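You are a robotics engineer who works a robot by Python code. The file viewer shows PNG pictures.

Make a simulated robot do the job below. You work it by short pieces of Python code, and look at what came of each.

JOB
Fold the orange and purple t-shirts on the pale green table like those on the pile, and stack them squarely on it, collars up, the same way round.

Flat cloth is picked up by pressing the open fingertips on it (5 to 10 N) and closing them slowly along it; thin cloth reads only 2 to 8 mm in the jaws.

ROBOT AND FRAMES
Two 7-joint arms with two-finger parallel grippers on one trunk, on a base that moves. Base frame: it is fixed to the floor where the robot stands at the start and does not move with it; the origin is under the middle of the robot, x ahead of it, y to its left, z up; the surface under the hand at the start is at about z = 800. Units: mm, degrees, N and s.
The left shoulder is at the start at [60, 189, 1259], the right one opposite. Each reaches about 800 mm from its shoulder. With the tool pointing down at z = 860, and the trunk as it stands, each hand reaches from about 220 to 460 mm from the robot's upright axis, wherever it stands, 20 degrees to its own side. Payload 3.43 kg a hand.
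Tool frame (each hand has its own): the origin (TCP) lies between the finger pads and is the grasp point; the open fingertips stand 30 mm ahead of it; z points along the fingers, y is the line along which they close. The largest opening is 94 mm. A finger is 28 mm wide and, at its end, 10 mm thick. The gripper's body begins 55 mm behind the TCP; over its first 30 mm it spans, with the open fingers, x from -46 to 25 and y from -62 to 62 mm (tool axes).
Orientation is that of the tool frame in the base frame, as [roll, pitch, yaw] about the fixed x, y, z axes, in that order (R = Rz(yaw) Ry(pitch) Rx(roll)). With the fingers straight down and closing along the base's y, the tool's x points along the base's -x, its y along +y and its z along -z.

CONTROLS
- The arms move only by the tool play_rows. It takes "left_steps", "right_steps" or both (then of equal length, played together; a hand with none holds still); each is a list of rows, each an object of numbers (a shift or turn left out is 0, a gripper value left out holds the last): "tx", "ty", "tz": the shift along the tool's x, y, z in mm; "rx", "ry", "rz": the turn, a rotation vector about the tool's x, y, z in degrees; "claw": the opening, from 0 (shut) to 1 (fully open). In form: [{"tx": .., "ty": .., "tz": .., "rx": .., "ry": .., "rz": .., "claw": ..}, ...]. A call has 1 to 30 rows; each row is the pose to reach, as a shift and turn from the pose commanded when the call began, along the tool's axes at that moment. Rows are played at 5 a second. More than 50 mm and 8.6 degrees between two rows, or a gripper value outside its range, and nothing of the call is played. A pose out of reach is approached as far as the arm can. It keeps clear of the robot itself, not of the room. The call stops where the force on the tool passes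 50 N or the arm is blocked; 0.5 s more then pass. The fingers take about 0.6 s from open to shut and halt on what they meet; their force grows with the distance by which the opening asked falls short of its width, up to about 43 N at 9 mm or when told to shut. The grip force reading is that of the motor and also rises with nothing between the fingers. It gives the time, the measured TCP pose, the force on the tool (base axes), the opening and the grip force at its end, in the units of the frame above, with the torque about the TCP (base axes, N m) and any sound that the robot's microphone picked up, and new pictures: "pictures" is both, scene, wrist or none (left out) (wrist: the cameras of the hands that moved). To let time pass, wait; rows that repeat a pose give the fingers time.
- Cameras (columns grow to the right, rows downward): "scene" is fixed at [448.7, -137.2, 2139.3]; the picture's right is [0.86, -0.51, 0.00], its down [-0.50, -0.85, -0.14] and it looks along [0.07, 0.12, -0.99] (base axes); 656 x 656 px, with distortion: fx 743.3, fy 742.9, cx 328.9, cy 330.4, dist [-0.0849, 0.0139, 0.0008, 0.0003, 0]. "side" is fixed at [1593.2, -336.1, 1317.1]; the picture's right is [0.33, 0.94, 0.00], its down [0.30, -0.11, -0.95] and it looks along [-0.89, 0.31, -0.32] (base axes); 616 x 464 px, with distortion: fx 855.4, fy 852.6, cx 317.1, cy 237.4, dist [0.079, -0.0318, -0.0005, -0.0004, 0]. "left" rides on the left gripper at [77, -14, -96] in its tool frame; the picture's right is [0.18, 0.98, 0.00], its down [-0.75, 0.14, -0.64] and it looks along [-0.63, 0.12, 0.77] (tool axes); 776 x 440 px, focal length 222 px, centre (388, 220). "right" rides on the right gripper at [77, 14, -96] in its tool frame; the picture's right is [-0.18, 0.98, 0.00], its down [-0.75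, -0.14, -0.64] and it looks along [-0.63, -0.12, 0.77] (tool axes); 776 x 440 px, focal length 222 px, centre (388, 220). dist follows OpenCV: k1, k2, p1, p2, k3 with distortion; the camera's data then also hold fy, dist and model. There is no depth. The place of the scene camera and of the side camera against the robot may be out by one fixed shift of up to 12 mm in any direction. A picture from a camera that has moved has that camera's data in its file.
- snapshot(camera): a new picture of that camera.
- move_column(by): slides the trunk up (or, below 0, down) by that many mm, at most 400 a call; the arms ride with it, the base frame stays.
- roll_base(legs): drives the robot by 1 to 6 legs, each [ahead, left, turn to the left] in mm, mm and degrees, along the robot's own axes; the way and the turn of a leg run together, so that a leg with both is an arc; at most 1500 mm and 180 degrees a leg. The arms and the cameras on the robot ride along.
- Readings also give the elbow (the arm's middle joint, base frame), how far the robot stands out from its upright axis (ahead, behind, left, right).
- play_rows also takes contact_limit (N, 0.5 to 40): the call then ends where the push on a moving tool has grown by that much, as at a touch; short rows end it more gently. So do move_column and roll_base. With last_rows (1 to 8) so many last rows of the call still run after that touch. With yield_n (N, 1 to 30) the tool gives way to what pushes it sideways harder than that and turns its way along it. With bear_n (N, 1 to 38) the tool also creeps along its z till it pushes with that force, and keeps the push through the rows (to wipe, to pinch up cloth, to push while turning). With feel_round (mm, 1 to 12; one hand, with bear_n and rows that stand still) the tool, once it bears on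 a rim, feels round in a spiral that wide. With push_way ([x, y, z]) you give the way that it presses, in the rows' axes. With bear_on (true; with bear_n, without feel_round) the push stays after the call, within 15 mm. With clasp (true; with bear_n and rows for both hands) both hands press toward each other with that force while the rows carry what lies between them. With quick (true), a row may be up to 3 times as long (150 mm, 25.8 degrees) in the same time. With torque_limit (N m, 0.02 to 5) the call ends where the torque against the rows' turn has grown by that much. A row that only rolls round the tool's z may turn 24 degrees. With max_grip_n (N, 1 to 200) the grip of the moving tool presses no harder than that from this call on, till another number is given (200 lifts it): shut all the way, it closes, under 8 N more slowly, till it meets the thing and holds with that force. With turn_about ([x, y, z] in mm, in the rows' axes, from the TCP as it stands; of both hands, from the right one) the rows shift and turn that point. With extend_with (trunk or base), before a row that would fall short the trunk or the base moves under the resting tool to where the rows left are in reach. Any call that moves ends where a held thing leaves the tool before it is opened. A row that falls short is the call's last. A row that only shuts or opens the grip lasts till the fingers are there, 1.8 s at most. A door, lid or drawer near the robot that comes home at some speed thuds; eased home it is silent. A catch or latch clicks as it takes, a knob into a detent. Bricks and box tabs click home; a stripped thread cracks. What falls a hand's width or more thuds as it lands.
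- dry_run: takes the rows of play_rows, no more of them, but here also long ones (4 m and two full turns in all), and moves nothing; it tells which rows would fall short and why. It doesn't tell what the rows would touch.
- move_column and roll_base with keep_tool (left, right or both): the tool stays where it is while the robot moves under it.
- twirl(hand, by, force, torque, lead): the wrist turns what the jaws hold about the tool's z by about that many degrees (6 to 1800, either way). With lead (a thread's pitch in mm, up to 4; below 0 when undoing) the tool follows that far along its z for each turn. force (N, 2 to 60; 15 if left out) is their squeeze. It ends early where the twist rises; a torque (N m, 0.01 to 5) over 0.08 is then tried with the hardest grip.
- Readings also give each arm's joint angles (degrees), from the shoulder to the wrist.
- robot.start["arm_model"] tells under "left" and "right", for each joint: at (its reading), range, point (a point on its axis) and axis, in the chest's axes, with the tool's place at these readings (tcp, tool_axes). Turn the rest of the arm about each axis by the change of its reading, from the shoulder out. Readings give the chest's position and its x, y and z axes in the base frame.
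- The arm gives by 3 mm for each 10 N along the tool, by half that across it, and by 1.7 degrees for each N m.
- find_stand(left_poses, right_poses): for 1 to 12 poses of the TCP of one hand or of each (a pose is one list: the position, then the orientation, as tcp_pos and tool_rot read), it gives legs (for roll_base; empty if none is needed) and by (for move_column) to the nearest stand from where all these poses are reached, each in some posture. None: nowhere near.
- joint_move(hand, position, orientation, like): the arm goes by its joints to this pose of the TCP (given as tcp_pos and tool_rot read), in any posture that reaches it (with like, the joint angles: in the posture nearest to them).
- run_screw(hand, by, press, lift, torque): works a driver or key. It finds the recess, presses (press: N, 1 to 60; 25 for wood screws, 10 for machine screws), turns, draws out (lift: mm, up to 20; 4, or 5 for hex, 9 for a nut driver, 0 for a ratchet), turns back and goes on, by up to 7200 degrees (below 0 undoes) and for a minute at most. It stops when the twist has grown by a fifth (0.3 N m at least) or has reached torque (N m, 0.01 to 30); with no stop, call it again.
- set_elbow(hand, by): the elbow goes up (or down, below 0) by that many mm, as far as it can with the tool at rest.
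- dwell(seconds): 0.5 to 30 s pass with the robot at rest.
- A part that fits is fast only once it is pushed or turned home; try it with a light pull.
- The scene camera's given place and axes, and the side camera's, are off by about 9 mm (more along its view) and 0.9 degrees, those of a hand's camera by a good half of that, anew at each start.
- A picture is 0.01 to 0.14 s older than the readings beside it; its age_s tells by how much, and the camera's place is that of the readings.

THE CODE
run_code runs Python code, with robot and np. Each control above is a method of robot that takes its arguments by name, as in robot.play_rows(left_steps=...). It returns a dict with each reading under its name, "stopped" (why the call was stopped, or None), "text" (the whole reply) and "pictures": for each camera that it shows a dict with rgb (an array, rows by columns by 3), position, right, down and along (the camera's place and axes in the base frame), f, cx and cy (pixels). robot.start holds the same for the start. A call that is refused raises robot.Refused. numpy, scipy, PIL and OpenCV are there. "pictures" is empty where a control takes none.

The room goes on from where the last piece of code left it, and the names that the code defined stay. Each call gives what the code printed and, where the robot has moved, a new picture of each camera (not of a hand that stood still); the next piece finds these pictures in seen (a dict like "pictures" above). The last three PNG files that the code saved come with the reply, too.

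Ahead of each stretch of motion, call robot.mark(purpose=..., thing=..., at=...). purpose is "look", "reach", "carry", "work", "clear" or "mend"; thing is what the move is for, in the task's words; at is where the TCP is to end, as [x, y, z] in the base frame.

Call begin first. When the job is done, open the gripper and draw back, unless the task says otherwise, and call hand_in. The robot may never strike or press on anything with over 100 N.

Request:
begin()

```text
The code runs in /workdir/runs/start0.
t: 0.0
left_tcp_pos: [418.6, 198.6, 1119.4]
left_tool_rot: [179.9, 0.3, -179.8]
left_wrist_force: [0.0, 0.0, 0.0]
left_wrist_torque: [0.0, 0.0, 0.0]
left_width: 94.0
left_finger_force: 0.1
left_joint angles: [1.4, 16.8, 18.4, 107.9, -0.2, 36.6, -1.1]
left_elbow: [226.0, 193.1, 1520.9]
right_tcp_pos: [342.6, -77.0, 1100.7]
right_tool_rot: [179.8, 0.4, -179.9]
right_wrist_force: [0.0, 0.0, 0.0]
right_wrist_torque: [0.0, 0.0, 0.0]
right_width: 94.0
right_finger_force: 0.0
right_joint angles: [-21.6, 12.3, 19.1, 121.5, 0.1, 26.6, 21.4]
right_elbow: [196.0, -134.9, 1530.9]
trunk travel left (down, up): [-831.0, 159.0]
robot x, y, heading: [-0.9, -1.3, -0.1]
stands out: [460.0, 230.0, 260.0, 270.0]
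chest position: [1.5, 0.3, 1258.5]
chest axes: [[1.0, 0.0, -0.0013], [0.0, 1.0, -0.0003], [0.0013, 0.0003, 1.0]]
at 0 s; pictures: scene, right, left, side
```

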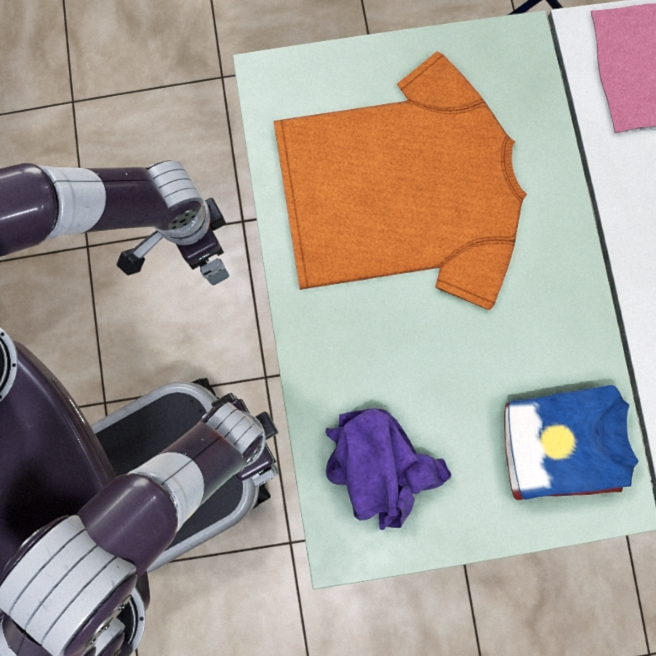

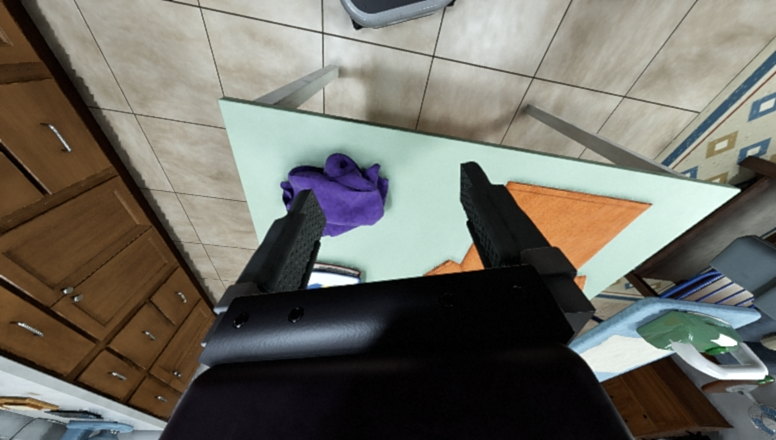

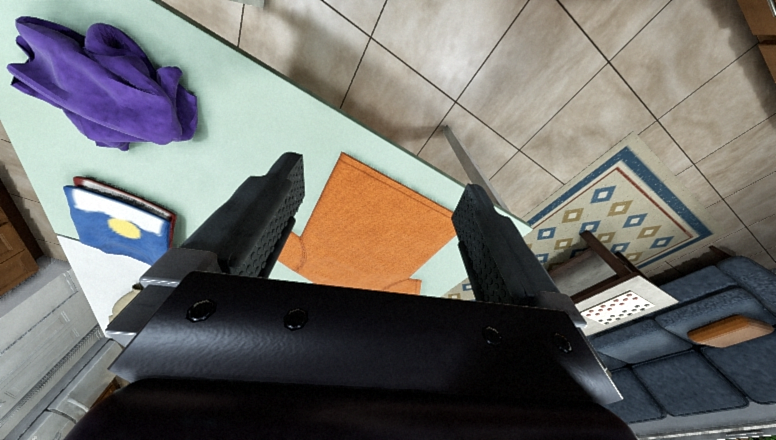

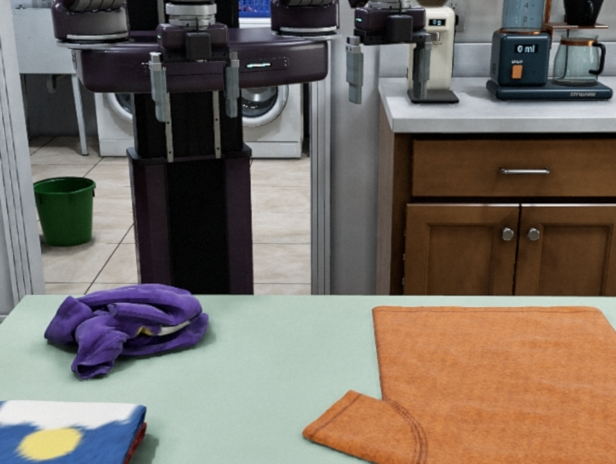

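```python
import numpy as np, cv2, os
from PIL import Image
from scipy.spatial.transform import Rotation as Rot
print(robot.start.keys())
P=robot.start['pictures']
for k,v in P.items():
    print(k,{a:(b if a!='rgb' else b.shape) for a,b in v.items()})
print(robot.start['arm_model'])
def save(name,img,s=1,crop=None):
    if crop: img=img[crop[1]:crop[3],crop[0]:crop[2]]
    if s!=1: img=cv2.resize(img,None,fx=s,fy=s,interpolation=cv2.INTER_CUBIC)
    Image.fromarray(img).save(name)
save('a.png',P['scene']['rgb'],5,(480,360,656,530))
save('b.png',P['scene']['rgb'],3,(250,30,560,330))
save('c.png',P['scene']['rgb'],5,(310,390,470,540))
```

```text
dict_keys(['stopped', 'text', 't', 'left_tcp_pos', 'left_tool_rot', 'left_wrist_force', 'left_wrist_torque', 'left_width', 'left_finger_force', 'left_joint angles', 'left_elbow', 'right_tcp_pos', 'right_tool_rot', 'right_wrist_force', 'right_wrist_torque', 'right_width', 'right_finger_force', 'right_joint angles', 'right_elbow', 'trunk travel left (down, up)', 'robot x, y, heading', 'stands out', 'chest position', 'chest axes', 'pictures', 'arm_model'])
scene {'position': array([ 448.7, -137.2, 2139.3]), 'right': array([ 0.8624, -0.5063,  0.    ]), 'down': array([-0.5016, -0.8544, -0.1357]), 'along': array([ 0.0687,  0.1171, -0.9907]), 'f': 743.3, 'cx': 328.9, 'cy': 330.4, 'fy': 742.9, 'dist': array([-0.0849,  0.0139,  0.0008,  0.0003,  0.    ]), 'model': 'radial', 'age_s': 0.084, 'rgb': (656, 656, 3)}
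right {'position': array([ 266. ,  -63.6, 1196.9]), 'right': array([0.1824, 0.9832, 0.0056]), 'down': array([ 0.7494, -0.1427,  0.6465]), 'along': array([ 0.6364, -0.1138, -0.7629]), 'f': 221.9, 'cx': 388.0, 'cy': 220.0, 'age_s': 0.042, 'rgb': (440, 776, 3)}
left {'position': array([ 342.4,  183.2, 1214.8]), 'right': array([-0.1873,  0.9823,  0.0013]), 'down': array([0.7501, 0.1422, 0.6457]), 'along': array([ 0.6342,  0.1219, -0.7636]), 'f': 221.9, 'cx': 388.0, 'cy': 220.0, 'age_s': 0.027, 'rgb': (440, 776, 3)}
side {'position': array([1593.2, -336.1, 1317.1]), 'right': array([0.3287, 0.9444, 0.    ]), 'down': array([ 0.3033, -0.1055, -0.947 ]), 'along': array([-0.8944,  0.3113, -0.3211]), 'f': 855.4, 'cx': 317.1, 'cy': 237.4, 'fy': 852.6, 'dist': array([ 0.079 , -0.0318, -0.0005, -0.0004,  0.    ]), 'model': 'radial', 'age_s': 0.071, 'rgb': (464, 616, 3)}
{'left': {'at': [1.44, 16.75, 18.43, 107.88, -0.21, 36.55, -1.11], 'range': [[-129.0, 129.0], [-18.0, 155.0], [-26.0, 95.0], [2.0, 147.0], [-164.0, 164.0], [-115.0, 55.0], [-172.0, 172.0]], 'point': [[58.5, 188.5, -99.5], [58.3, 188.4, 0.5], [103.9, 189.5, 152.6], [223.5, 192.5, 262.6], [303.3, 194.5, 214.3], [414.0, 197.3, 67.5], [414.6, 197.5, -2.5]], 'axis': [[-0.0013, -0.0003, 1.0], [-0.0251, 0.9997, 0.0003], [-0.0251, 0.9997, 0.0003], [-0.0251, 0.9997, 0.0003], [-0.6018, -0.0153, 0.7985], [-0.0222, 0.9998, 0.0025], [-0.008, -0.0027, 1.0]], 'slides': [False, False, False, False, False, False, False], 'tcp': [415.6, 197.9, -137.5], 'tool_axes': [[-1.0, -0.0028, -0.008], [-0.0028, 1.0, 0.0026], [0.008, 0.0027, -1.0]]}, 'right': {'at': [-21.57, 12.34, 19.06, 121.49, 0.09, 26.55, 21.42], 'range': [[-129.0, 129.0], [-18.0, 155.0], [-26.0, 95.0], [2.0, 147.0], [-164.0, 164.0], [-115.0, 55.0], [-172.0, 172.0]], 'point': [[58.5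, -189.2, -99.6], [58.3, -189.2, 0.4], [89.7, -176.8, 155.6], [194.0, -135.6, 273.2], [259.4, -109.7, 212.0], [337.6, -78.8, 48.4], [338.3, -78.5, -21.6]], 'axis': [[0.0013, 0.0003, -1.0], [-0.3677, 0.9299, -0.0002], [-0.3677, 0.9299, -0.0002], [-0.3677, 0.9299, -0.0002], [0.425, 0.1679, -0.8895], [-0.3664, 0.9304, 0.0005], [0.0102, 0.0046, -0.9999]], 'slides': [False, False, False, False, False, False, False], 'tcp': [339.7, -77.9, -156.6], 'tool_axes': [[-0.9999, -0.0014, -0.0102], [-0.0014, 1.0, 0.0046], [0.0102, 0.0046, -0.9999]]}}
at 0 s; pictures: a.png, b.png, c.png
```

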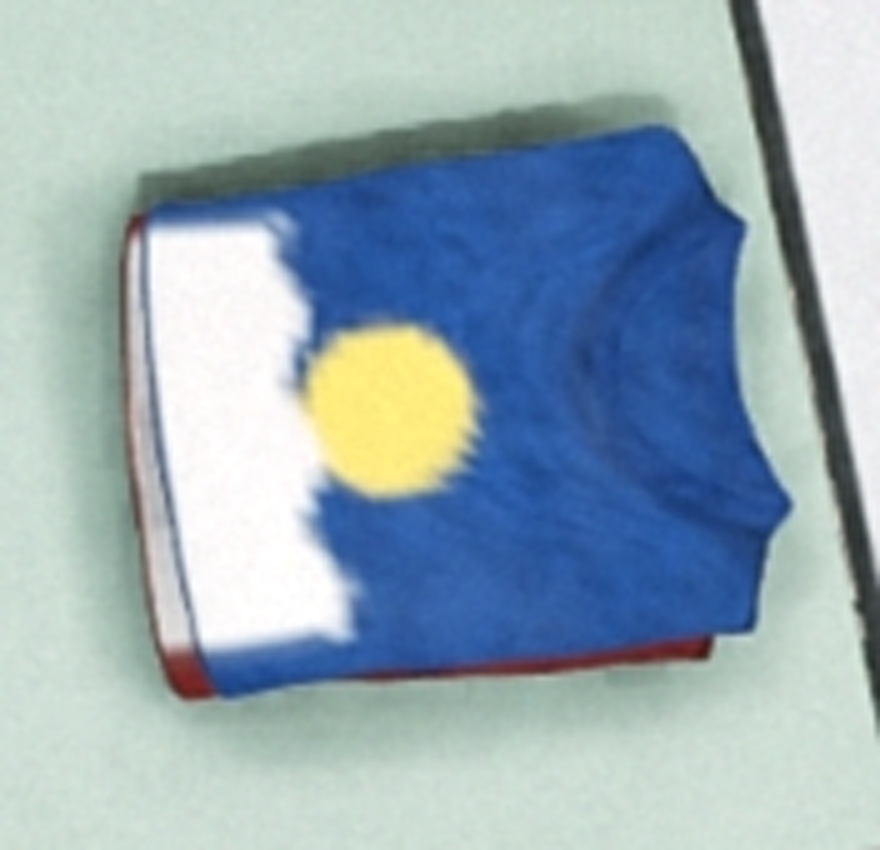

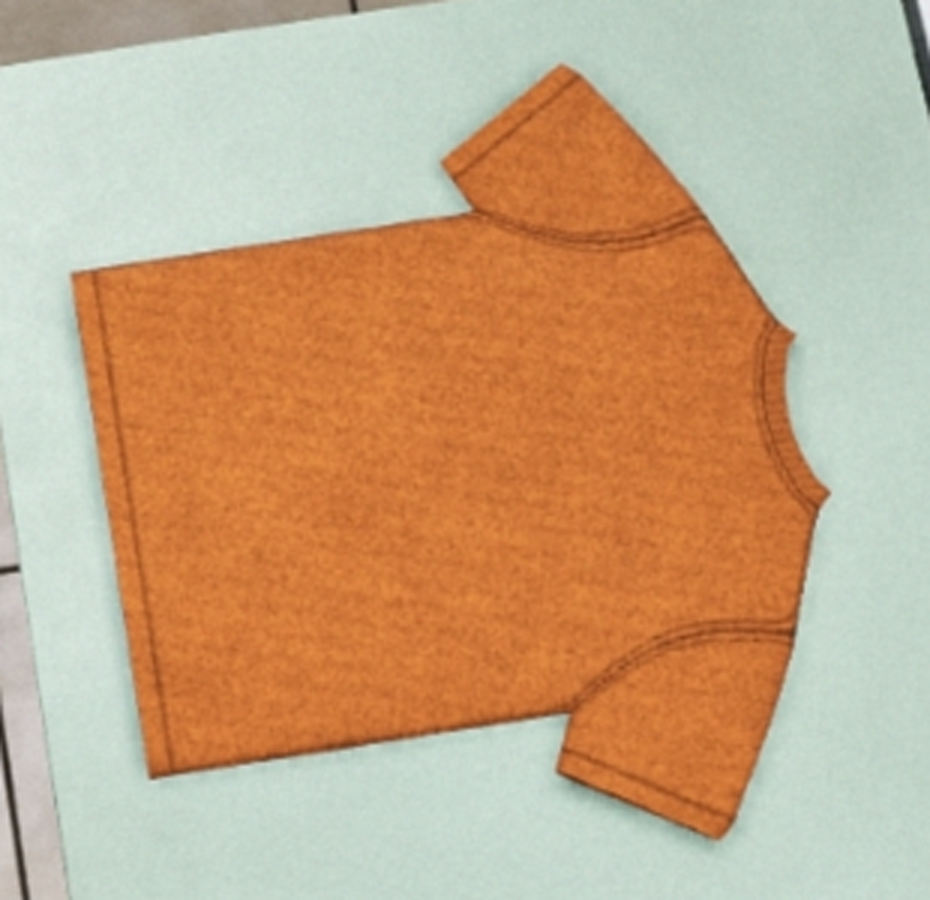

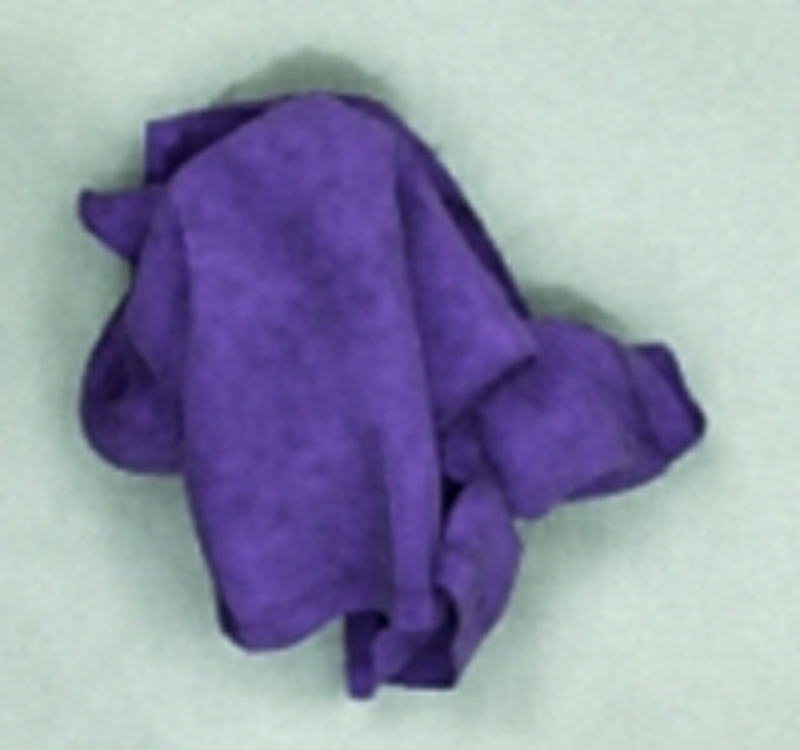

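```python
def ray(c,u,v):
    K=np.array([[c['f'],0,c['cx']],[0,c.get('fy',c['f']),c['cy']],[0,0,1]])
    d=np.array(c.get('dist',np.zeros(5)),float)
    p=cv2.undistortPoints(np.array([[[u,v]]],float),K,d)[0,0]
    r=p[0]*np.array(c['right'])+p[1]*np.array(c['down'])+np.array(c['along'])
    return np.array(c['position'],float),r/np.linalg.norm(r)
def onz(c,u,v,z):
    o,r=ray(c,u,v); return o+r*(z-o[2])/r[2]
def proj(c,pts):
    pts=np.atleast_2d(np.array(pts,float))
    R=np.array([c['right'],c['down'],c['along']],float)
    q=(pts-np.array(c['position']))@R.T
    K=np.array([[c['f'],0,c['cx']],[0,c.get('fy',c['f']),c['cy']],[0,0,1]])
    d=np.array(c.get('dist',np.zeros(5)),float)
    return cv2.projectPoints(q,np.zeros(3),np.zeros(3),K,d)[0][:,0]
def tri(obs):
    A=np.zeros((3,3));b=np.zeros(3)
    rs=[ray(*o) for o in obs]
    for o,r in rs:
        M=np.eye(3)-np.outer(r,r);A+=M;b+=M@o
    x=np.linalg.solve(A,b)
    return x.round(1),[round(float(np.linalg.norm(np.cross(x-o,r))),1) for o,r in rs]
S,Sd,L,R_=P['scene'],P['side'],P['left'],P['right']
print('hem R',tri([(S,300,289),(Sd,373,308)]),tri([(S,300,289),(Sd,373,308),(L,342,152),(R_,509,182)]),tri([(L,342,152),(R_,509,182)]))
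print('hem L',tri([(S,274,121),(Sd,598,307)]),tri([(S,274,121),(R_,652,204)]))
print('table R',tri([(S,313,588),(Sd,24,296)]),tri([(S,313,588),(R_,221,98)]))
print('sleeve R',tri([(S,490,310),(Sd,303,433)]),tri([(S,436,287),(Sd,351,391)]))
for n,p in dict(tNL=(234,56),tNR=(313,588),tFL=(549,12),tFRish=(654,517),tRedge=(655,530),hemL=(274,121),hemR=(300,289),pitL=(408,100),pitR=(441,267),slL1=(397,84),slL2=(438,52),slR1=(436,287),slR2=(490,310),shL=(485,102),shR=(515,241),nL=(515,141),nR=(526,194),pileNL=(507,403),pileNR=(516,499),pileFL=(614,385),pileFR=(631,486)).items():
    print(n,onz(S,*p,800).round())
save('a.png',Sd['rgb'],4,(0,270,300,464))
save('b.png',L['rgb'],4,(0,0,260,300))
save('c.png',R_['rgb'],5,(250,130,430,300))
```

```text
hem R (array([534.8, 114.4, 818.2]), [3.9, 3.9]) (array([530. , 123.5, 815.1]), [12.7, 2.7, 8.0, 7.8]) (array([527.4, 130.7, 818.6]), [2.3, 2.3])
hem L (array([652.7, 413.6, 826.1]), [2.6, 2.6]) (array([643.5, 420.6, 824.4]), [11.8, 11.8])
table R (array([ 287.4, -357.4,  805.9]), [0.6, 0.6]) (array([ 291.4, -358.9,  774.8]), [8.1, 8.1])
sleeve R (array([813.8, -88.9, 813.1]), [7.5, 7.5]) (array([750.1,  -5.5, 816.2]), [5.3, 5.3])
tNL [655. 579. 800.]
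tNR [ 287. -358.  800.]
tFL [1240.  350.  800.]
tFRish [ 874. -566.  800.]
tRedge [ 863. -586.  800.]
hemL [655. 422. 800.]
hemR [535. 114. 800.]
pitL [898. 329. 800.]
pitR [780.  18. 800.]
slL1 [897. 368. 800.]
slL2 [1002.  386.  800.]
slR1 [752.  -9. 800.]
slR2 [815. -96. 800.]
shL [1025.  252.  800.]
shR [925.  -9. 800.]
nL [1032.  156.  800.]
nR [993.  57. 800.]
pileNL [ 752. -256.  800.]
pileNR [ 675. -409.  800.]
pileFL [ 939. -329.  800.]
pileFR [ 867. -497.  800.]
at 0 s; pictures: a.png, b.png, c.png
```

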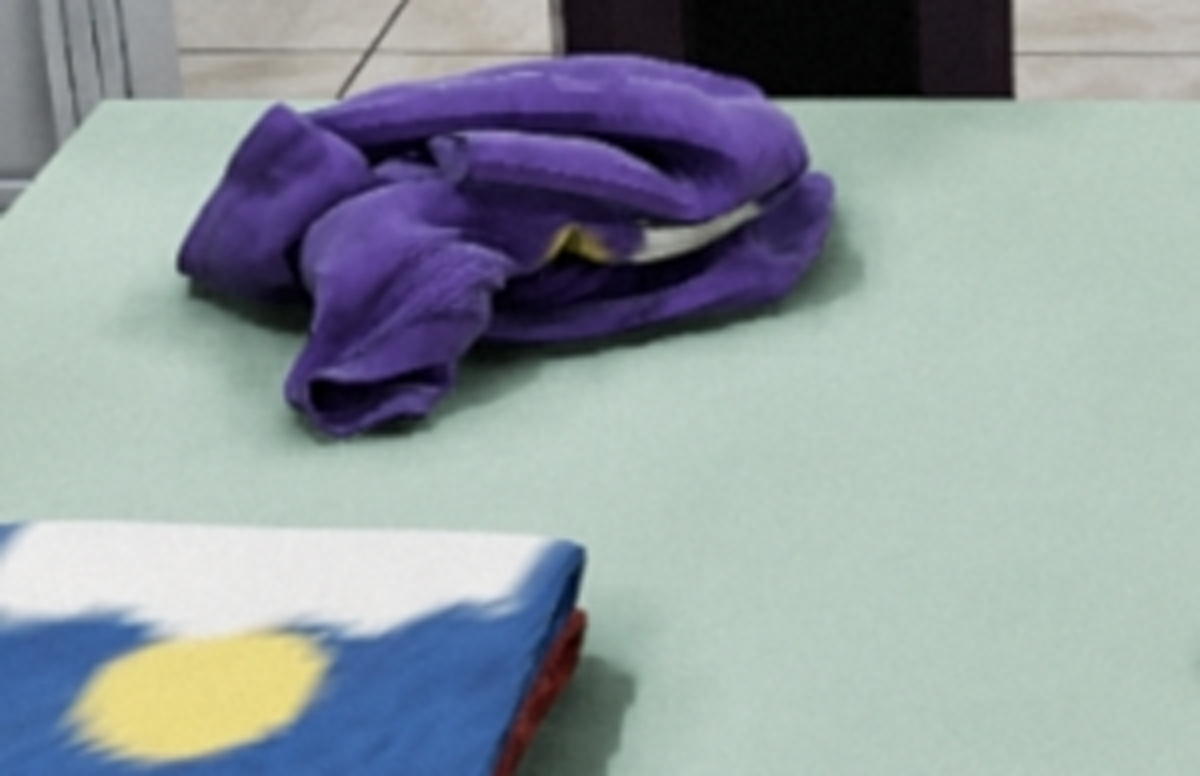

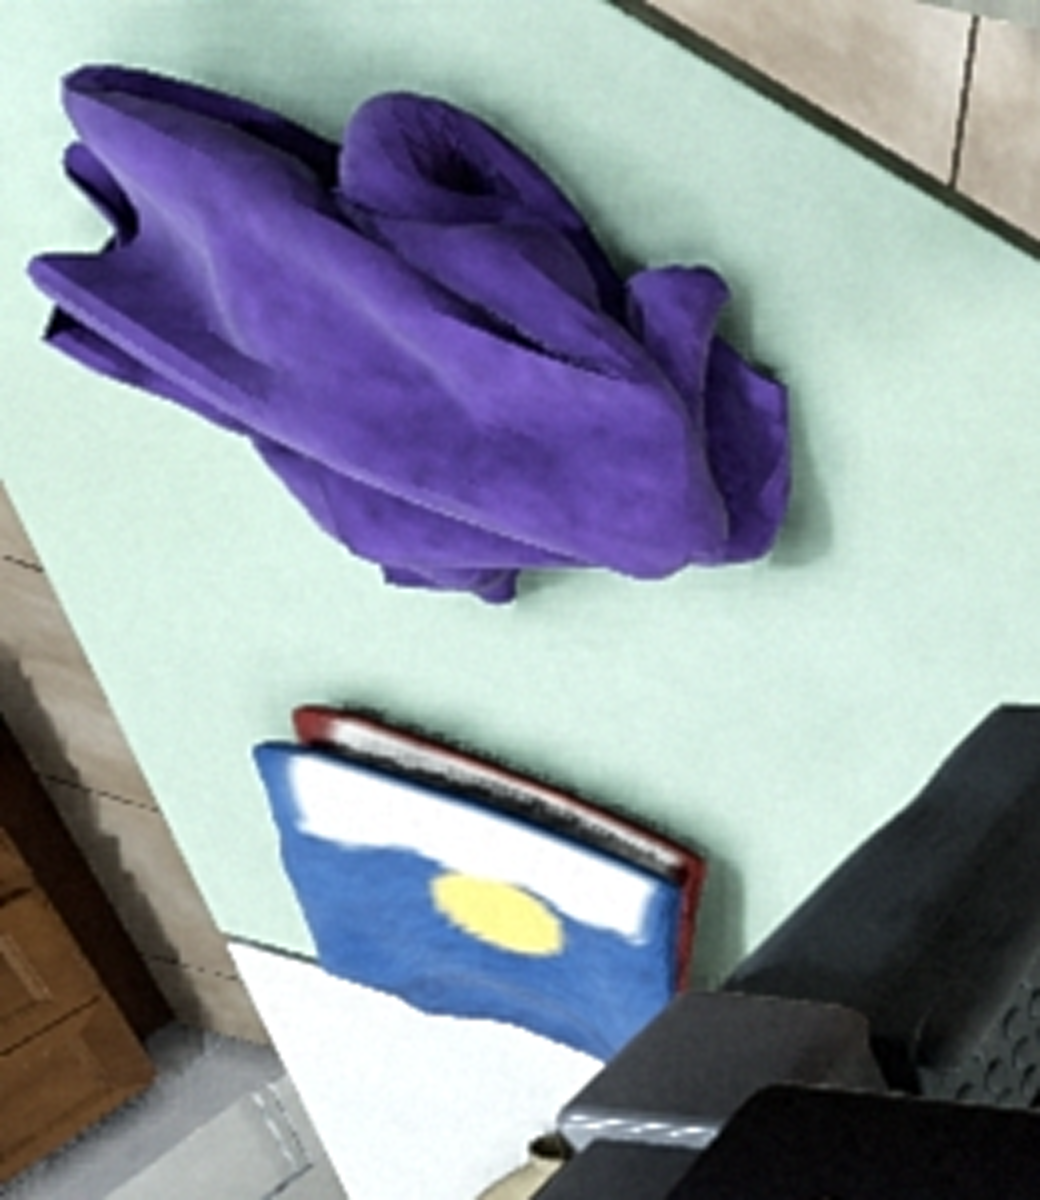

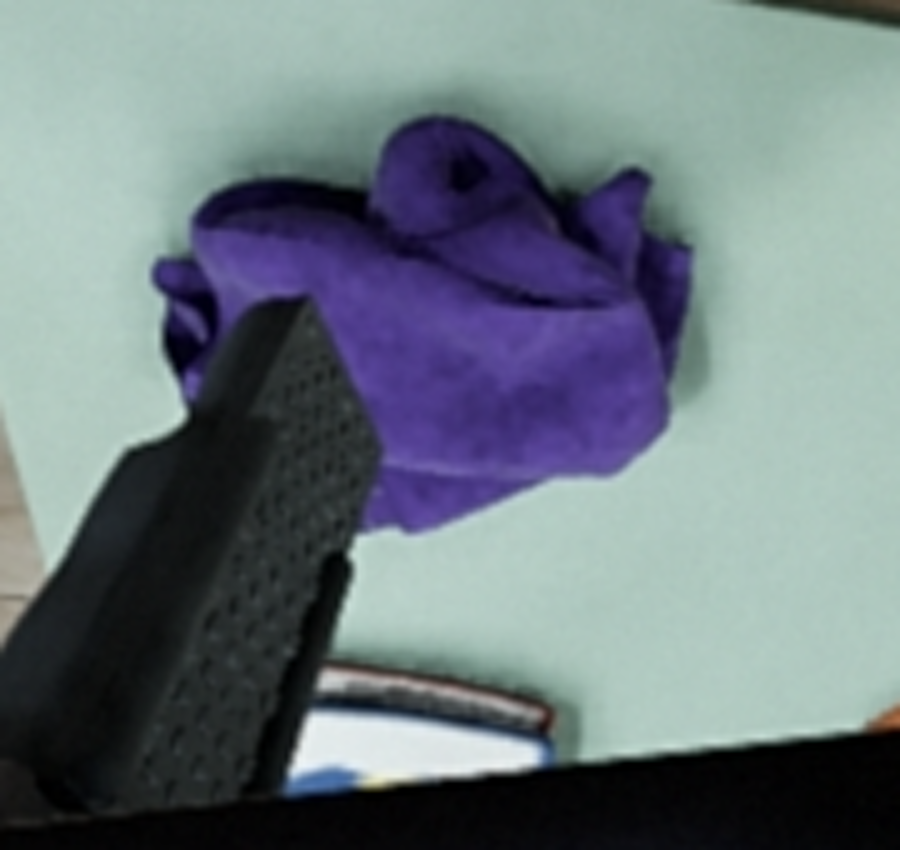

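```python
import time
O=np.array([287.,-358.]); TH=np.radians(-21.4)
U=np.array([np.cos(TH),np.sin(TH)]); V=np.array([-np.sin(TH),np.cos(TH)])
def W(u,v,z): 
    p=O+u*U+v*V; return np.array([p[0],p[1],z])
def T(p):
    p=np.array(p,float); d=p[:2]-O
    return np.array([d@U,d@V]+list(p[2:]))
def ortho(c,z,ur=(-50,700),vr=(-50,1050),s=1.0,grid=100):
    us=np.arange(ur[1],ur[0],-1/s); vs=np.arange(vr[1],vr[0],-1/s)
    vv,uu=np.meshgrid(vs,us)
    pts=np.stack([O[0]+uu*U[0]+vv*V[0],O[1]+uu*U[1]+vv*V[1],np.full_like(uu,z)],-1).reshape(-1,3)
    R=np.array([c['right'],c['down'],c['along']],float)
    q=(pts-np.array(c['position']))@R.T
    x=q[:,0]/q[:,2];y=q[:,1]/q[:,2]
    d=np.array(c.get('dist',np.zeros(5)),float); r2=x*x+y*y
    k=1+d[0]*r2+d[1]*r2*r2
    xd=x*k+2*d[2]*x*y+d[3]*(r2+2*x*x); yd=y*k+d[2]*(r2+2*y*y)+2*d[3]*x*y
    px=xd*c['f']+c['cx'];py=yd*c.get('fy',c['f'])+c['cy']
    px[q[:,2]<1]=-10
    im=cv2.remap(c['rgb'],px.reshape(uu.shape).astype('f4'),py.reshape(uu.shape).astype('f4'),cv2.INTER_CUBIC)
    im=np.ascontiguousarray(im)
    if grid:
        ov=im.copy()
        for g in range(int(np.ceil(ur[0]/grid))*grid,ur[1]+1,grid):
            yy=int((ur[1]-g)*s); cv2.line(ov,(0,yy),(im.shape[1],yy),(255,0,0),1)
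        for g in range(int(np.ceil(vr[0]/grid))*grid,vr[1]+1,grid):
            xx=int((vr[1]-g)*s); cv2.line(ov,(xx,0),(xx,im.shape[0]),(255,0,0),1)
        im=cv2.addWeighted(im,0.75,ov,0.25,0)
        for g in range(int(np.ceil(ur[0]/grid))*grid,ur[1]+1,grid):
            cv2.putText(im,str(g),(2,int((ur[1]-g)*s)-2),0,0.4,(200,0,0),1)
        for g in range(int(np.ceil(vr[0]/grid))*grid,vr[1]+1,grid):
            cv2.putText(im,str(g),(int((vr[1]-g)*s)+2,12),0,0.4,(200,0,0),1)
    return im
save('a.png',ortho(S,810))
save('b.png',np.vstack([ortho(R_,0,(-900,900),(-1500,2200),0.3,200),ortho(L,0,(-900,900),(-1500,2200),0.3,200)]))
save('c.png',ortho(S,100,(-900,400),(-500,1300),0.6,100))
print(T([0,0,0]))
for n,p in dict(legR=(335,70),legL=(528,110)).items(): print(n,T(onz(R_,*p,0)))
print(T(onz(L,445,128,0)))
```

```text
[-397.83890795  228.59834497    0.        ]
legR [44.72243138 63.86494913  0.        ]
legL [  31.70881177 1015.83191055    0.        ]
[ 20.36149085 988.24637418   0.        ]
at 0 s; pictures: a.png, b.png, c.png
```

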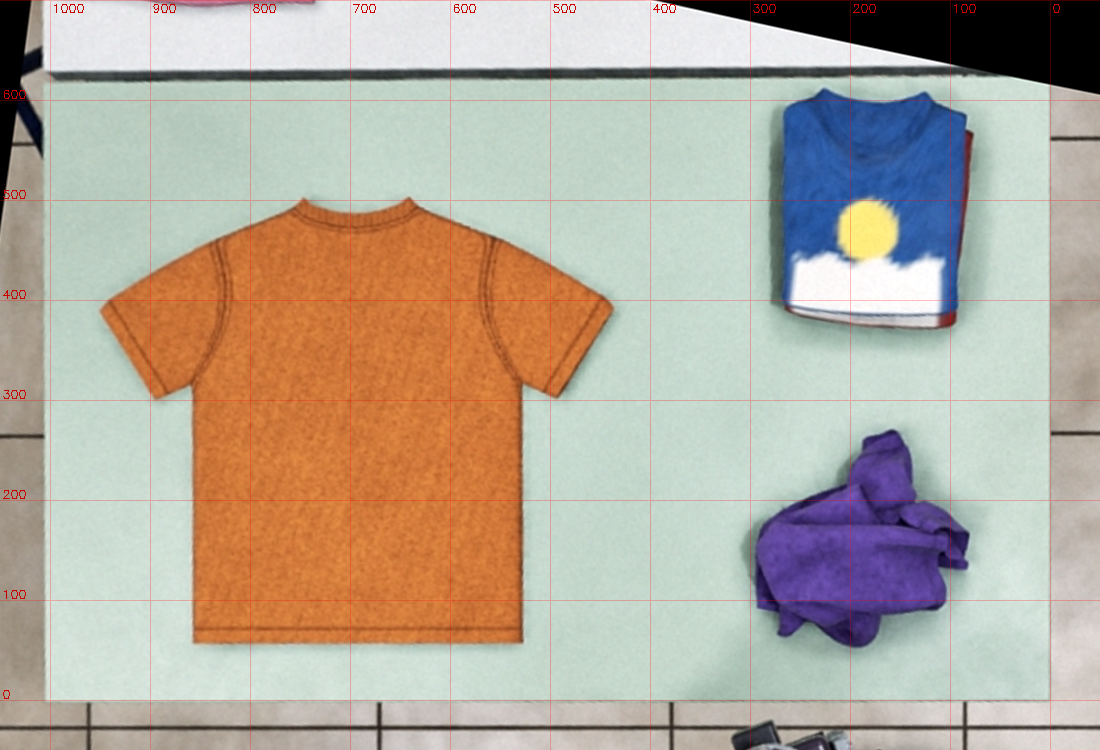

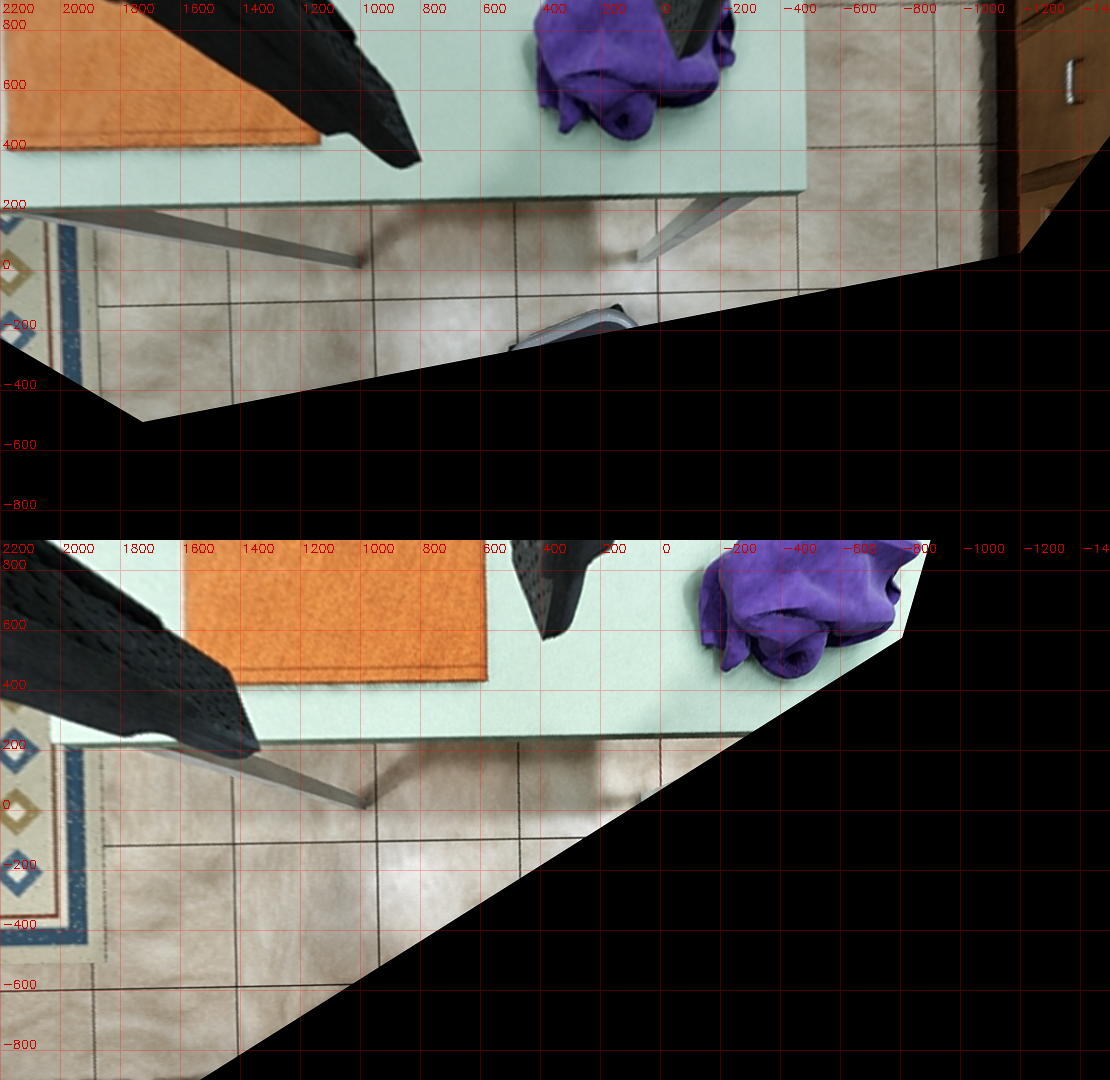

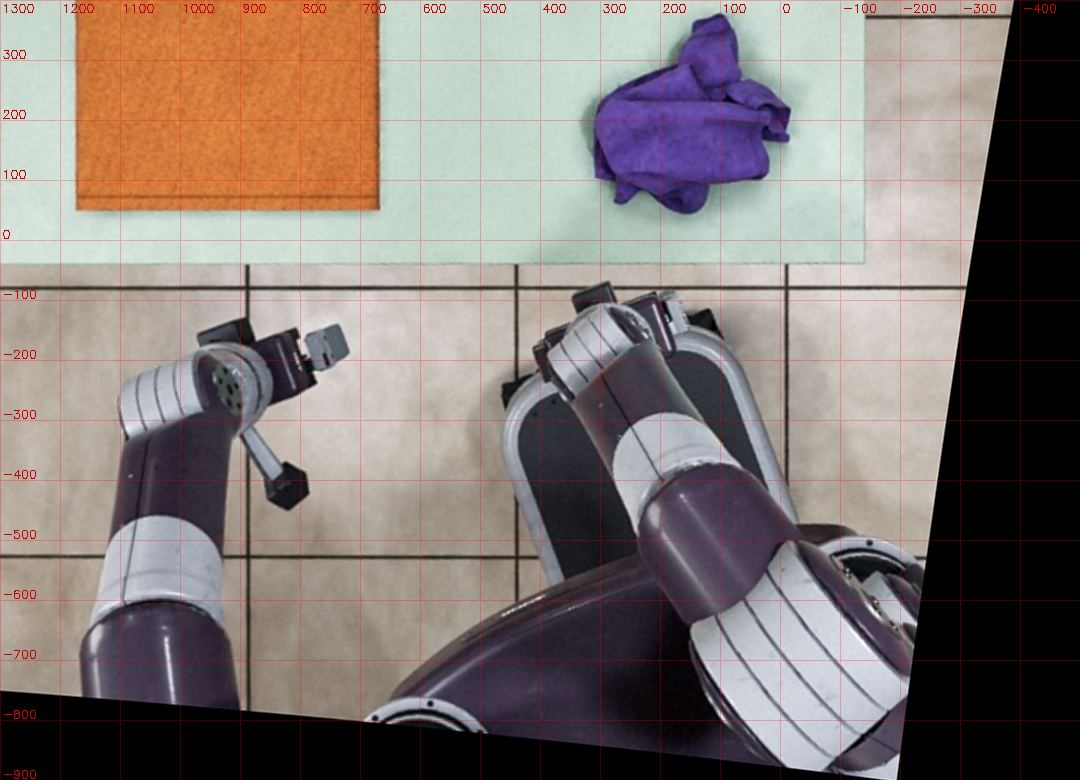

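```python
from scipy.optimize import least_squares
AM=robot.start['arm_model']
def fk(h,q):
    m=AM[h]; Rm=np.eye(3); t=np.zeros(3); pts=[]
    for i in range(7):
        a=np.array(m['axis'][i]); a=a/np.linalg.norm(a); p=np.array(m['point'][i])
        pts.append(Rm@p+t)
        Ri=Rot.from_rotvec(a*np.radians(q[i]-m['at'][i])).as_matrix()
        t=Rm@(p-Ri@p)+t; Rm=Rm@Ri
    return Rm@np.array(m['tcp'])+t, Rm@np.array(m['tool_axes']).T, np.array(pts)
def ik(h,p,Rt,q0=None,margin=3):
    m=AM[h]; rg=np.array(m['range']); q0=np.array(m['at'] if q0 is None else q0,float)
    q0=np.clip(q0,rg[:,0]+margin+.01,rg[:,1]-margin-.01)
    def f(q):
        a,b,_=fk(h,q)
        return np.r_[a-p,np.degrees(Rot.from_matrix(b@Rt.T).as_rotvec())*4,(q-q0)*0.02]
    r=least_squares(f,q0,bounds=(rg[:,0]+margin,rg[:,1]-margin),max_nfev=60)
    return r.x,np.linalg.norm(r.fun[:3]),np.linalg.norm(r.fun[3:6])/4
DOWN=np.diag([-1.,1,-1])
for zc in (1259,1159,1100):
  for x in (250,350,450,500,550,600,650):
    q,e,a=ik('left',np.array([x,150,840-zc]),DOWN)
    print(zc,x,q.round(),round(e,1),round(a,1))
s=robot.snapshot(camera='scene'); print(s.keys()); print(s['text'])
for x in (450,500,550,600):
    print(robot.dry_run(left_steps=[dict(tx=-(x-418),ty=-50,tz=279)])['text'])
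```

```text
1259 250 [-11.  46.  54. 102.  -0. -22.  11.] 0.0 0.0
1259 350 [-8. 53. 39. 94. -0. -5.  8.] 0.0 0.0
1259 450 [-6. 63. 25. 80.  0. 12.  5.] 0.0 0.0
1259 500 [-5. 71. 17. 70.  0. 22.  5.] 0.0 0.0
1259 550 [-4. 81.  9. 57.  0. 33.  4.] 0.0 0.0
1259 600 [-4. 98. -3. 36.  0. 50.  4.] 0.1 0.0
1259 650 [ -4. 107. -12.  28.   0.  52.   4.] 20.9 5.3
1159 250 [-11.  23.  51. 119.  -0. -13.  11.] 0.0 0.0
1159 350 [ -8.  33.  37. 108.   1.   2.   7.] 0.0 0.0
1159 450 [-6. 46. 25. 91.  0. 18.  6.] 0.0 0.0
1159 500 [-5. 53. 19. 81.  0. 27.  5.] 0.0 0.0
1159 550 [-4. 63. 12. 69.  0. 37.  4.] 0.0 0.0
1159 600 [-4. 76.  3. 52.  0. 49.  4.] 0.0 0.0
1159 650 [ -4.  89. -12.  47.   0.  52.   4.] 12.0 4.3
1100 250 [-11.  12.  44. 129.  -0.  -5.  12.] 0.0 0.0
1100 350 [ -8.  23.  33. 114.   0.  10.   7.] 0.0 0.0
1100 450 [-6. 37. 23. 96.  0. 24.  6.] 0.0 0.0
1100 500 [-5. 45. 18. 85.  0. 32.  5.] 0.0 0.0
1100 550 [-4. 55. 11. 73.  0. 41.  4.] 0.0 0.0
1100 600 [-4. 69. -1. 60.  0. 52.  4.] 0.0 0.0
1100 650 [ -4.  79. -12.  56.   0.  52.   4.] 12.9 5.1
dict_keys(['stopped', 'text', 'taken', 'pictures'])
taken
every row is in reach
every row is in reach
every row is in reach
every row is in reach
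at 0 s; pictures: scene, side
```

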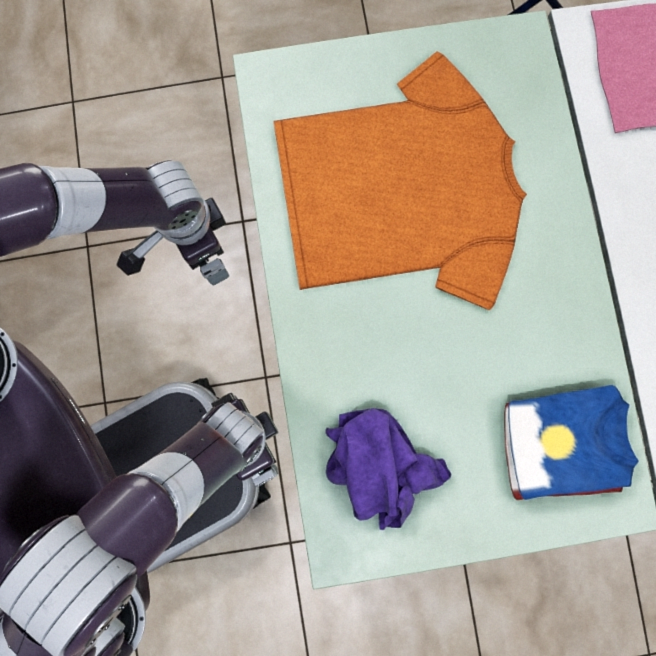

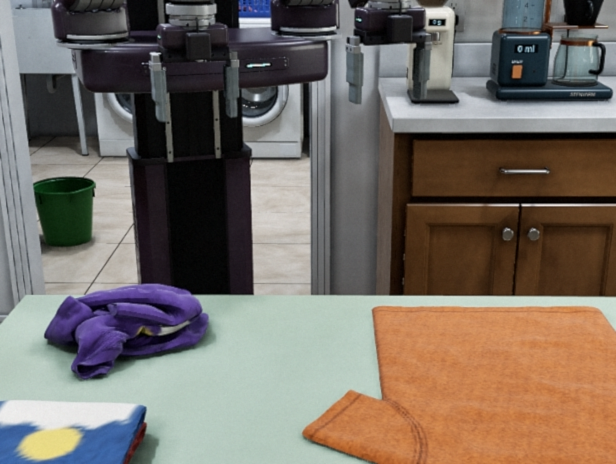

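```python
RT=Rot.from_euler('z',TH).as_matrix()
def ori(yaw=0,lu=0,lv=0):
    """fingers down, turned by yaw to the table; then the fingers swung lu deg toward +u and lv deg toward +v"""
    return RT@Rot.from_rotvec(np.radians([lv,-lu,0])).as_matrix()@Rot.from_euler('z',yaw,degrees=True).as_matrix()@DOWN
def tip2tcp(u,v,z,Rm): return W(u,v,z)-30*Rm[:,2]
def rpy(Rm): return Rot.from_matrix(Rm).as_euler('xyz',degrees=True)
def sim(h,stand,poses,zc=1259,q0=None,show=True):
    c=W(stand[0],stand[1],zc); Rc=Rot.from_euler('z',TH+np.radians(stand[2])).as_matrix(); out=[]
    for (u,v,z,yaw,lu,lv) in poses:
        Rm=ori(yaw,lu,lv); p=tip2tcp(u,v,z,Rm)
        q0,e,a=ik(h,Rc.T@(p-c),Rc.T@Rm,q0)
        pts=fk(h,q0)[2]
        if show: print(h,(u,v,z,yaw,lu,lv),q0.round(),round(e,1),round(a,1),'elb',T(Rc@pts[3]+c).round(),'wr',T(Rc@pts[5]+c).round())
        out.append(q0)
    return out
st=(-180,695,0)
sim('left',st,[(80,540,900,-90,0,35),(80,540,812,-90,0,35),(80,610,880,-90,0,0),(80,680,825,-90,0,-40),(200,850,950,-90,0,-35),(350,920,812,-90,0,-35),(350,780,930,-90,0,0),(350,640,830,-90,0,40)]);
sim('right',st,[(350,470,900,90,0,35),(350,470,812,90,0,35),(350,610,930,90,0,0),(350,750,830,90,0,-40),(200,750,950,90,0,-35),(80,850,812,90,0,-35),(80,780,880,90,0,0),(80,710,825,90,0,40)]);
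```

```text
left (80, 540, 900, -90, 0, 35) [-67.  78. -12.  87. -16.  52. -12.] 20.1 9.3 elb [   2.  595. 1328.] wr [  64.  451. 1104.]
left (80, 540, 812, -90, 0, 35) [-67.  92. -12.  73. -16.  52. -11.] 18.7 8.5 elb [   5.  588. 1246.] wr [  65.  448. 1020.]
left (80, 610, 880, -90, 0, 0) [-54.  61.  -0. 117.   1.   2. -37.] 0.0 0.0 elb [  53.  646. 1384.] wr [  80.  610. 1115.]
left (80, 680, 825, -90, 0, -40) [-15.  78.  12. 120. -50. -54. -37.] 0.0 0.0 elb [ 182.  804. 1256.] wr [  80.  831. 1005.]
left (200, 850, 950, -90, 0, -35) [  18.   58.   -4.  122. -113.  -36.    7.] 0.0 0.0 elb [ 148.  969. 1410.] wr [ 200.  985. 1143.]
left (350, 920, 812, -90, 0, -35) [  20.  100.  -13.   57. -140.  -56.   41.] 0.0 0.0 elb [ 176.  992. 1205.] wr [ 350. 1055. 1005.]
left (350, 780, 930, -90, 0, 0) [  -9.   68.  -12.   95. -161.  -26.   82.] 8.5 9.2 elb [ 173.  837. 1379.] wr [ 332.  813. 1159.]
left (350, 640, 830, -90, 0, 40) [ -26.   86.  -12.   82. -161.  -18.   97.] 50.4 48.5 elb [ 166.  742. 1283.] wr [ 295.  679. 1052.]
right (350, 470, 900, 90, 0, 35) [  20.   77.    2.   66. -140.  -56.   41.] 0.0 0.0 elb [ 176.  398. 1293.] wr [ 350.  335. 1093.]
right (350, 470, 812, 90, 0, 35) [  20.   94.   -1.   51. -140.  -57.   41.] 0.0 0.0 elb [ 174.  399. 1203.] wr [ 350.  335. 1005.]
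right (350, 610, 930, 90, 0, 0) [  -9.   68.  -12.   95. -161.  -26.   82.] 8.5 9.2 elb [ 173.  552. 1379.] wr [ 332.  577. 1159.]
right (350, 750, 830, 90, 0, -40) [ -26.   86.  -12.   82. -161.  -18.   97.] 50.4 48.6 elb [ 166.  647. 1283.] wr [ 295.  711. 1052.]
right (200, 750, 950, 90, 0, -35) [ -37.   62.  -12.  114. -161.  -20.  111.] 38.8 38.7 elb [ 105.  676. 1411.] wr [ 191.  741. 1160.]
right (80, 850, 812, 90, 0, -35) [ -59.   87.  -12.   89. -161.  -33.  136.] 38.2 31.8 elb [  45.  780. 1278.] wr [ 104.  875. 1030.]
right (80, 780, 880, 90, 0, 0) [ -53.   67.  -12.  123. -161.   -2.  124.] 0.5 0.5 elb [  55.  744. 1384.] wr [  80.  778. 1115.]
right (80, 710, 825, 90, 0, 40) [ -14.   32.   92.   55.   94.   39. -169.] 11.5 5.7 elb [  68.  555. 1277.] wr [ 109.  565. 1008.]
at 0 s; pictures: none, as the robot has not moved
```

```python
def ikb(h,p,Rt,margin=2):
    best=None
    for q0 in ([0,60,20,70,0,35,0],[0,70,10,60,-50,45,50],[0,70,10,60,50,45,-50],[0,40,40,100,0,10,0]):
        q0=np.array(q0,float); sh=np.array(AM[h]['point'][0]); az=np.degrees(np.arctan2(p[1]-sh[1],p[0]-sh[0])); q0[0]=az if h=='left' else -az
        q,e,a=ik(h,p,Rt,q0,margin)
        sc=e+4*a+abs(q[4])*0.003
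        if best is None or sc<best[0]: best=(sc,q,e,a)
    return best[1:]
def simb(h,stand,poses,zc=1259):
    c=W(stand[0],stand[1],zc); Rc=Rot.from_euler('z',TH+np.radians(stand[2])).as_matrix()
    for (u,v,z,Rm) in poses:
        p=tip2tcp(u,v,z,Rm)
        q,e,a=ikb(h,Rc.T@(p-c),Rc.T@Rm); pts=fk(h,q)[2]
        print(h[0],(u,v,z),q.round(),round(e,1),round(a,1),'elb',T(Rc@pts[3]+c).round(),'wr',T(Rc@pts[5]+c).round())
def rotu(d): return Rot.from_rotvec(np.radians(d)*np.r_[U,0]).as_matrix()
def rotv(d): return Rot.from_rotvec(np.radians(d)*np.r_[V,0]).as_matrix()
def rotz(d): return Rot.from_euler('z',d,degrees=True).as_matrix()
def ory(yaw,pitch):
    """yaw to the table, then fingers swung toward the hand's own ahead (-x tool) by pitch"""
    return rotz(yaw)@ori(0,pitch,0)
for st in [(-160,695,0),(-170,620,25)]:
    print(st)
    Rn=ory(-90,-25); Rf=ory(58,30)
    simb('left',st,[(85,540,812,Rn),(85,610,880,rotu(-35)@Rn),(85,680,830,rotu(-70)@Rn)])
    simb('right',st,[(355,475,812,Rf),(355,610,930,rotu(-35)@Rf),(355,740,835,rotu(-70)@Rf)])
```

```text
(-160, 695, 0)
l (85, 540, 812) [-67.  85.   2.  63. -12.  53. -14.] 0.0 0.0 elb [  22.  590. 1244.] wr [  85.  441. 1025.]
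l (85, 610, 880) [-51.  45.  30. 108. -33. -12.  -6.] 0.0 0.0 elb [  69.  670. 1383.] wr [  85.  651. 1111.]
l (85, 680, 830) [-11.  59.  51.  95. -59. -54. -31.] 0.0 0.0 elb [ 166.  830. 1256.] wr [ 85. 846. 996.]
r (355, 475, 812) [  18.   60.   51.   45.   63.   33. -133.] 0.0 0.0 elb [ 158.  420. 1249.] wr [ 293.  375. 1016.]
r (355, 610, 930) [-19.  41.  37.  75. -42.  20.  -4.] 0.0 0.0 elb [ 149.  594. 1380.] wr [ 293.  645. 1154.]
r (355, 740, 835) [-43.  96. -12.  62. -50.  53.  10.] 22.5 11.6 elb [ 132.  724. 1225.] wr [ 263.  846. 1019.]
(-170, 620, 25)
l (85, 540, 812) [-78.  78.  15.  59. -19.  50. -22.] 0.0 0.0 elb [ -10.  566. 1248.] wr [  85.  441. 1025.]
l (85, 610, 880) [-55.  18.  81.  61.  30.  18. -88.] 0.0 0.0 elb [ -24.  714. 1353.] wr [  85.  651. 1111.]
l (85, 680, 830) [-19.  67.  29.  95. -85. -45. -15.] 0.0 0.0 elb [ 102.  848. 1268.] wr [ 85. 846. 996.]
r (355, 475, 812) [ 42.  62.  33.  81. -80. -29.   6.] 0.0 0.0 elb [ 246.  389. 1284.] wr [ 293.  375. 1016.]
r (355, 610, 930) [ -3.  27.  54.  76. -50.  20.  11.] 0.0 0.0 elb [ 171.  582. 1390.] wr [ 293.  645. 1154.]
r (355, 740, 835) [-26.  94. -12.  70. -47.  53.  17.] 21.4 11.3 elb [ 166.  721. 1239.] wr [ 269.  846. 1020.]
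at 0 s; pictures: none, as the robot has not moved
```

```python
def simc(h,stand,poses,zc=1259,q=None,every=1):
    c=W(stand[0],stand[1],zc); Rc=Rot.from_euler('z',TH+np.radians(stand[2])).as_matrix()
    for i,(u,v,z,Rm) in enumerate(poses):
        p=tip2tcp(u,v,z,Rm)
        if q is None: q,e,a=ikb(h,Rc.T@(p-c),Rc.T@Rm)
        else: q,e,a=ik(h,Rc.T@(p-c),Rc.T@Rm,q,2)
        pts=fk(h,q)[2]
        if i%every==0 or e>2: print(h[0],np.round([u,v,z]),q.round(),round(e,1),round(a,1),'elb',T(Rc@pts[3]+c).round(),'wr',T(Rc@pts[5]+c).round())
    return q
for st,zc in [((-150,695,0),1259)]:
    print(st,zc)
    ts=np.linspace(0,1,13)
    simc('left',st,[(85,610-70*np.cos(np.pi*t),812+65*np.sin(np.pi*t)+15*t,ory(-90,-25+70*t)) for t in ts],zc,every=2)
    simc('right',st,[(355,610-135*np.cos(np.pi*t),812+120*np.sin(np.pi*t)+20*t,ory(58+60*t,25-65*t)) for t in ts],zc,every=2)
    simc('right',st,[(355,610-135*np.cos(np.pi*t),812+120*np.sin(np.pi*t)+20*t,ory(-122+60*t,-25+65*t)) for t in ts],zc,every=2)
```

```text
(-150, 695, 0) 1259
l [ 85. 540. 812.] [-68.  82.  10.  60. -11.  53. -13.] 0.0 0.0 elb [  25.  591. 1245.] wr [  85.  441. 1025.]
l [ 85. 549. 847.] [-66.  64.  18.  79. -10.  32. -15.] 0.0 0.0 elb [  34.  606. 1319.] wr [  85.  495. 1076.]
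l [ 85. 575. 873.] [-61.  50.  25.  96.  -4.  11. -25.] 0.0 0.0 elb [  47.  636. 1370.] wr [  85.  568. 1108.]
l [ 85. 610. 884.] [-53.  11.  85.  69.  37.  10. -74.] 0.0 0.0 elb [  19.  737. 1366.] wr [  85.  651. 1116.]
l [ 85. 645. 878.] [ -41.    5.   93.   75.  115.   18. -163.] 0.0 0.0 elb [  34.  775. 1361.] wr [  85.  732. 1097.]
l [ 85. 659. 869.] [ -33.    9.   93.   75.  114.   26. -170.] 4.0 2.0 elb [  54.  790. 1349.] wr [  94.  764. 1081.]
l [ 85. 671. 857.] [ -25.   16.   93.   71.  105.   32. -170.] 9.8 4.8 elb [  73.  807. 1329.] wr [ 109.  791. 1059.]
l [ 85. 678. 843.] [ -18.   24.   93.   63.   98.   38. -170.] 14.4 7.1 elb [  90.  826. 1302.] wr [ 121.  816. 1031.]
l [ 85. 680. 827.] [ -12.   34.   93.   54.   92.   44. -170.] 17.5 8.4 elb [  99.  844. 1267.] wr [129. 838. 996.]
r [355. 475. 812.] [  16.   58.   51.   48.   58.   28. -128.] 0.0 0.0 elb [ 170.  429. 1260.] wr [ 302.  391. 1025.]
r [355. 493. 875.] [   9.   48.   42.   63.   31.   27. -105.] 0.0 0.0 elb [ 182.  463. 1329.] wr [ 333.  440. 1103.]
r [355. 542. 923.] [ -3.  43.  37.  67.   6.  32. -80.] 0.0 0.0 elb [ 179.  520. 1367.] wr [ 352.  529. 1157.]
r [355. 610. 942.] [-17.  45.  34.  63. -11.  41. -63.] 0.0 0.0 elb [ 171.  585. 1368.] wr [ 356.  641. 1175.]
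r [355. 678. 929.] [-29.  56.  29.  53. -22.  51. -53.] 0.0 0.0 elb [ 164.  649. 1329.] wr [ 345.  751. 1152.]
r [355. 727. 889.] [-39.  85. -12.  68. -34.  53. -46.] 4.2 2.0 elb [ 159.  705. 1285.] wr [ 313.  828. 1095.]
r [355. 740. 861.] [-42.  91. -12.  64. -41.  53. -43.] 8.0 3.8 elb [ 148.  719. 1254.] wr [ 291.  846. 1059.]
r [355. 745. 832.] [-44.  97. -12.  61. -48.  53. -40.] 10.6 5.2 elb [ 138.  727. 1222.] wr [ 270.  854. 1020.]
r [355. 475. 812.] [16. 65. 32. 66. 69. 26. 41.] 0.0 0.0 elb [ 194.  422. 1273.] wr [ 302.  391. 1025.]
r [355. 493. 875.] [ 9. 58. 21. 80. 37. 23. 68.] 0.0 0.0 elb [ 202.  460. 1341.] wr [ 333.  440. 1103.]
r [355. 542. 923.] [-3. 53. 15. 84.  7. 27. 99.] 0.0 0.0 elb [ 196.  521. 1380.] wr [ 352.  529. 1157.]
r [355. 610. 942.] [-17.  55.  13.  79. -12.  37. 119.] 0.0 0.0 elb [ 185.  589. 1381.] wr [ 356.  641. 1175.]
r [355. 678. 929.] [-29.  64.   9.  68. -23.  48. 128.] 0.0 0.0 elb [ 174.  655. 1342.] wr [ 345.  751. 1152.]
r [355. 727. 889.] [-39.  85. -12.  68. -34.  53. 134.] 4.2 2.0 elb [ 159.  705. 1285.] wr [ 313.  828. 1095.]
r [355. 740. 861.] [-42.  91. -12.  64. -41.  53. 137.] 8.0 3.8 elb [ 148.  719. 1254.] wr [ 291.  846. 1059.]
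r [355. 745. 832.] [-44.  97. -12.  61. -48.  53. 140.] 10.6 5.2 elb [ 138.  727. 1222.] wr [ 270.  854. 1020.]
at 0 s; pictures: none, as the robot has not moved
```

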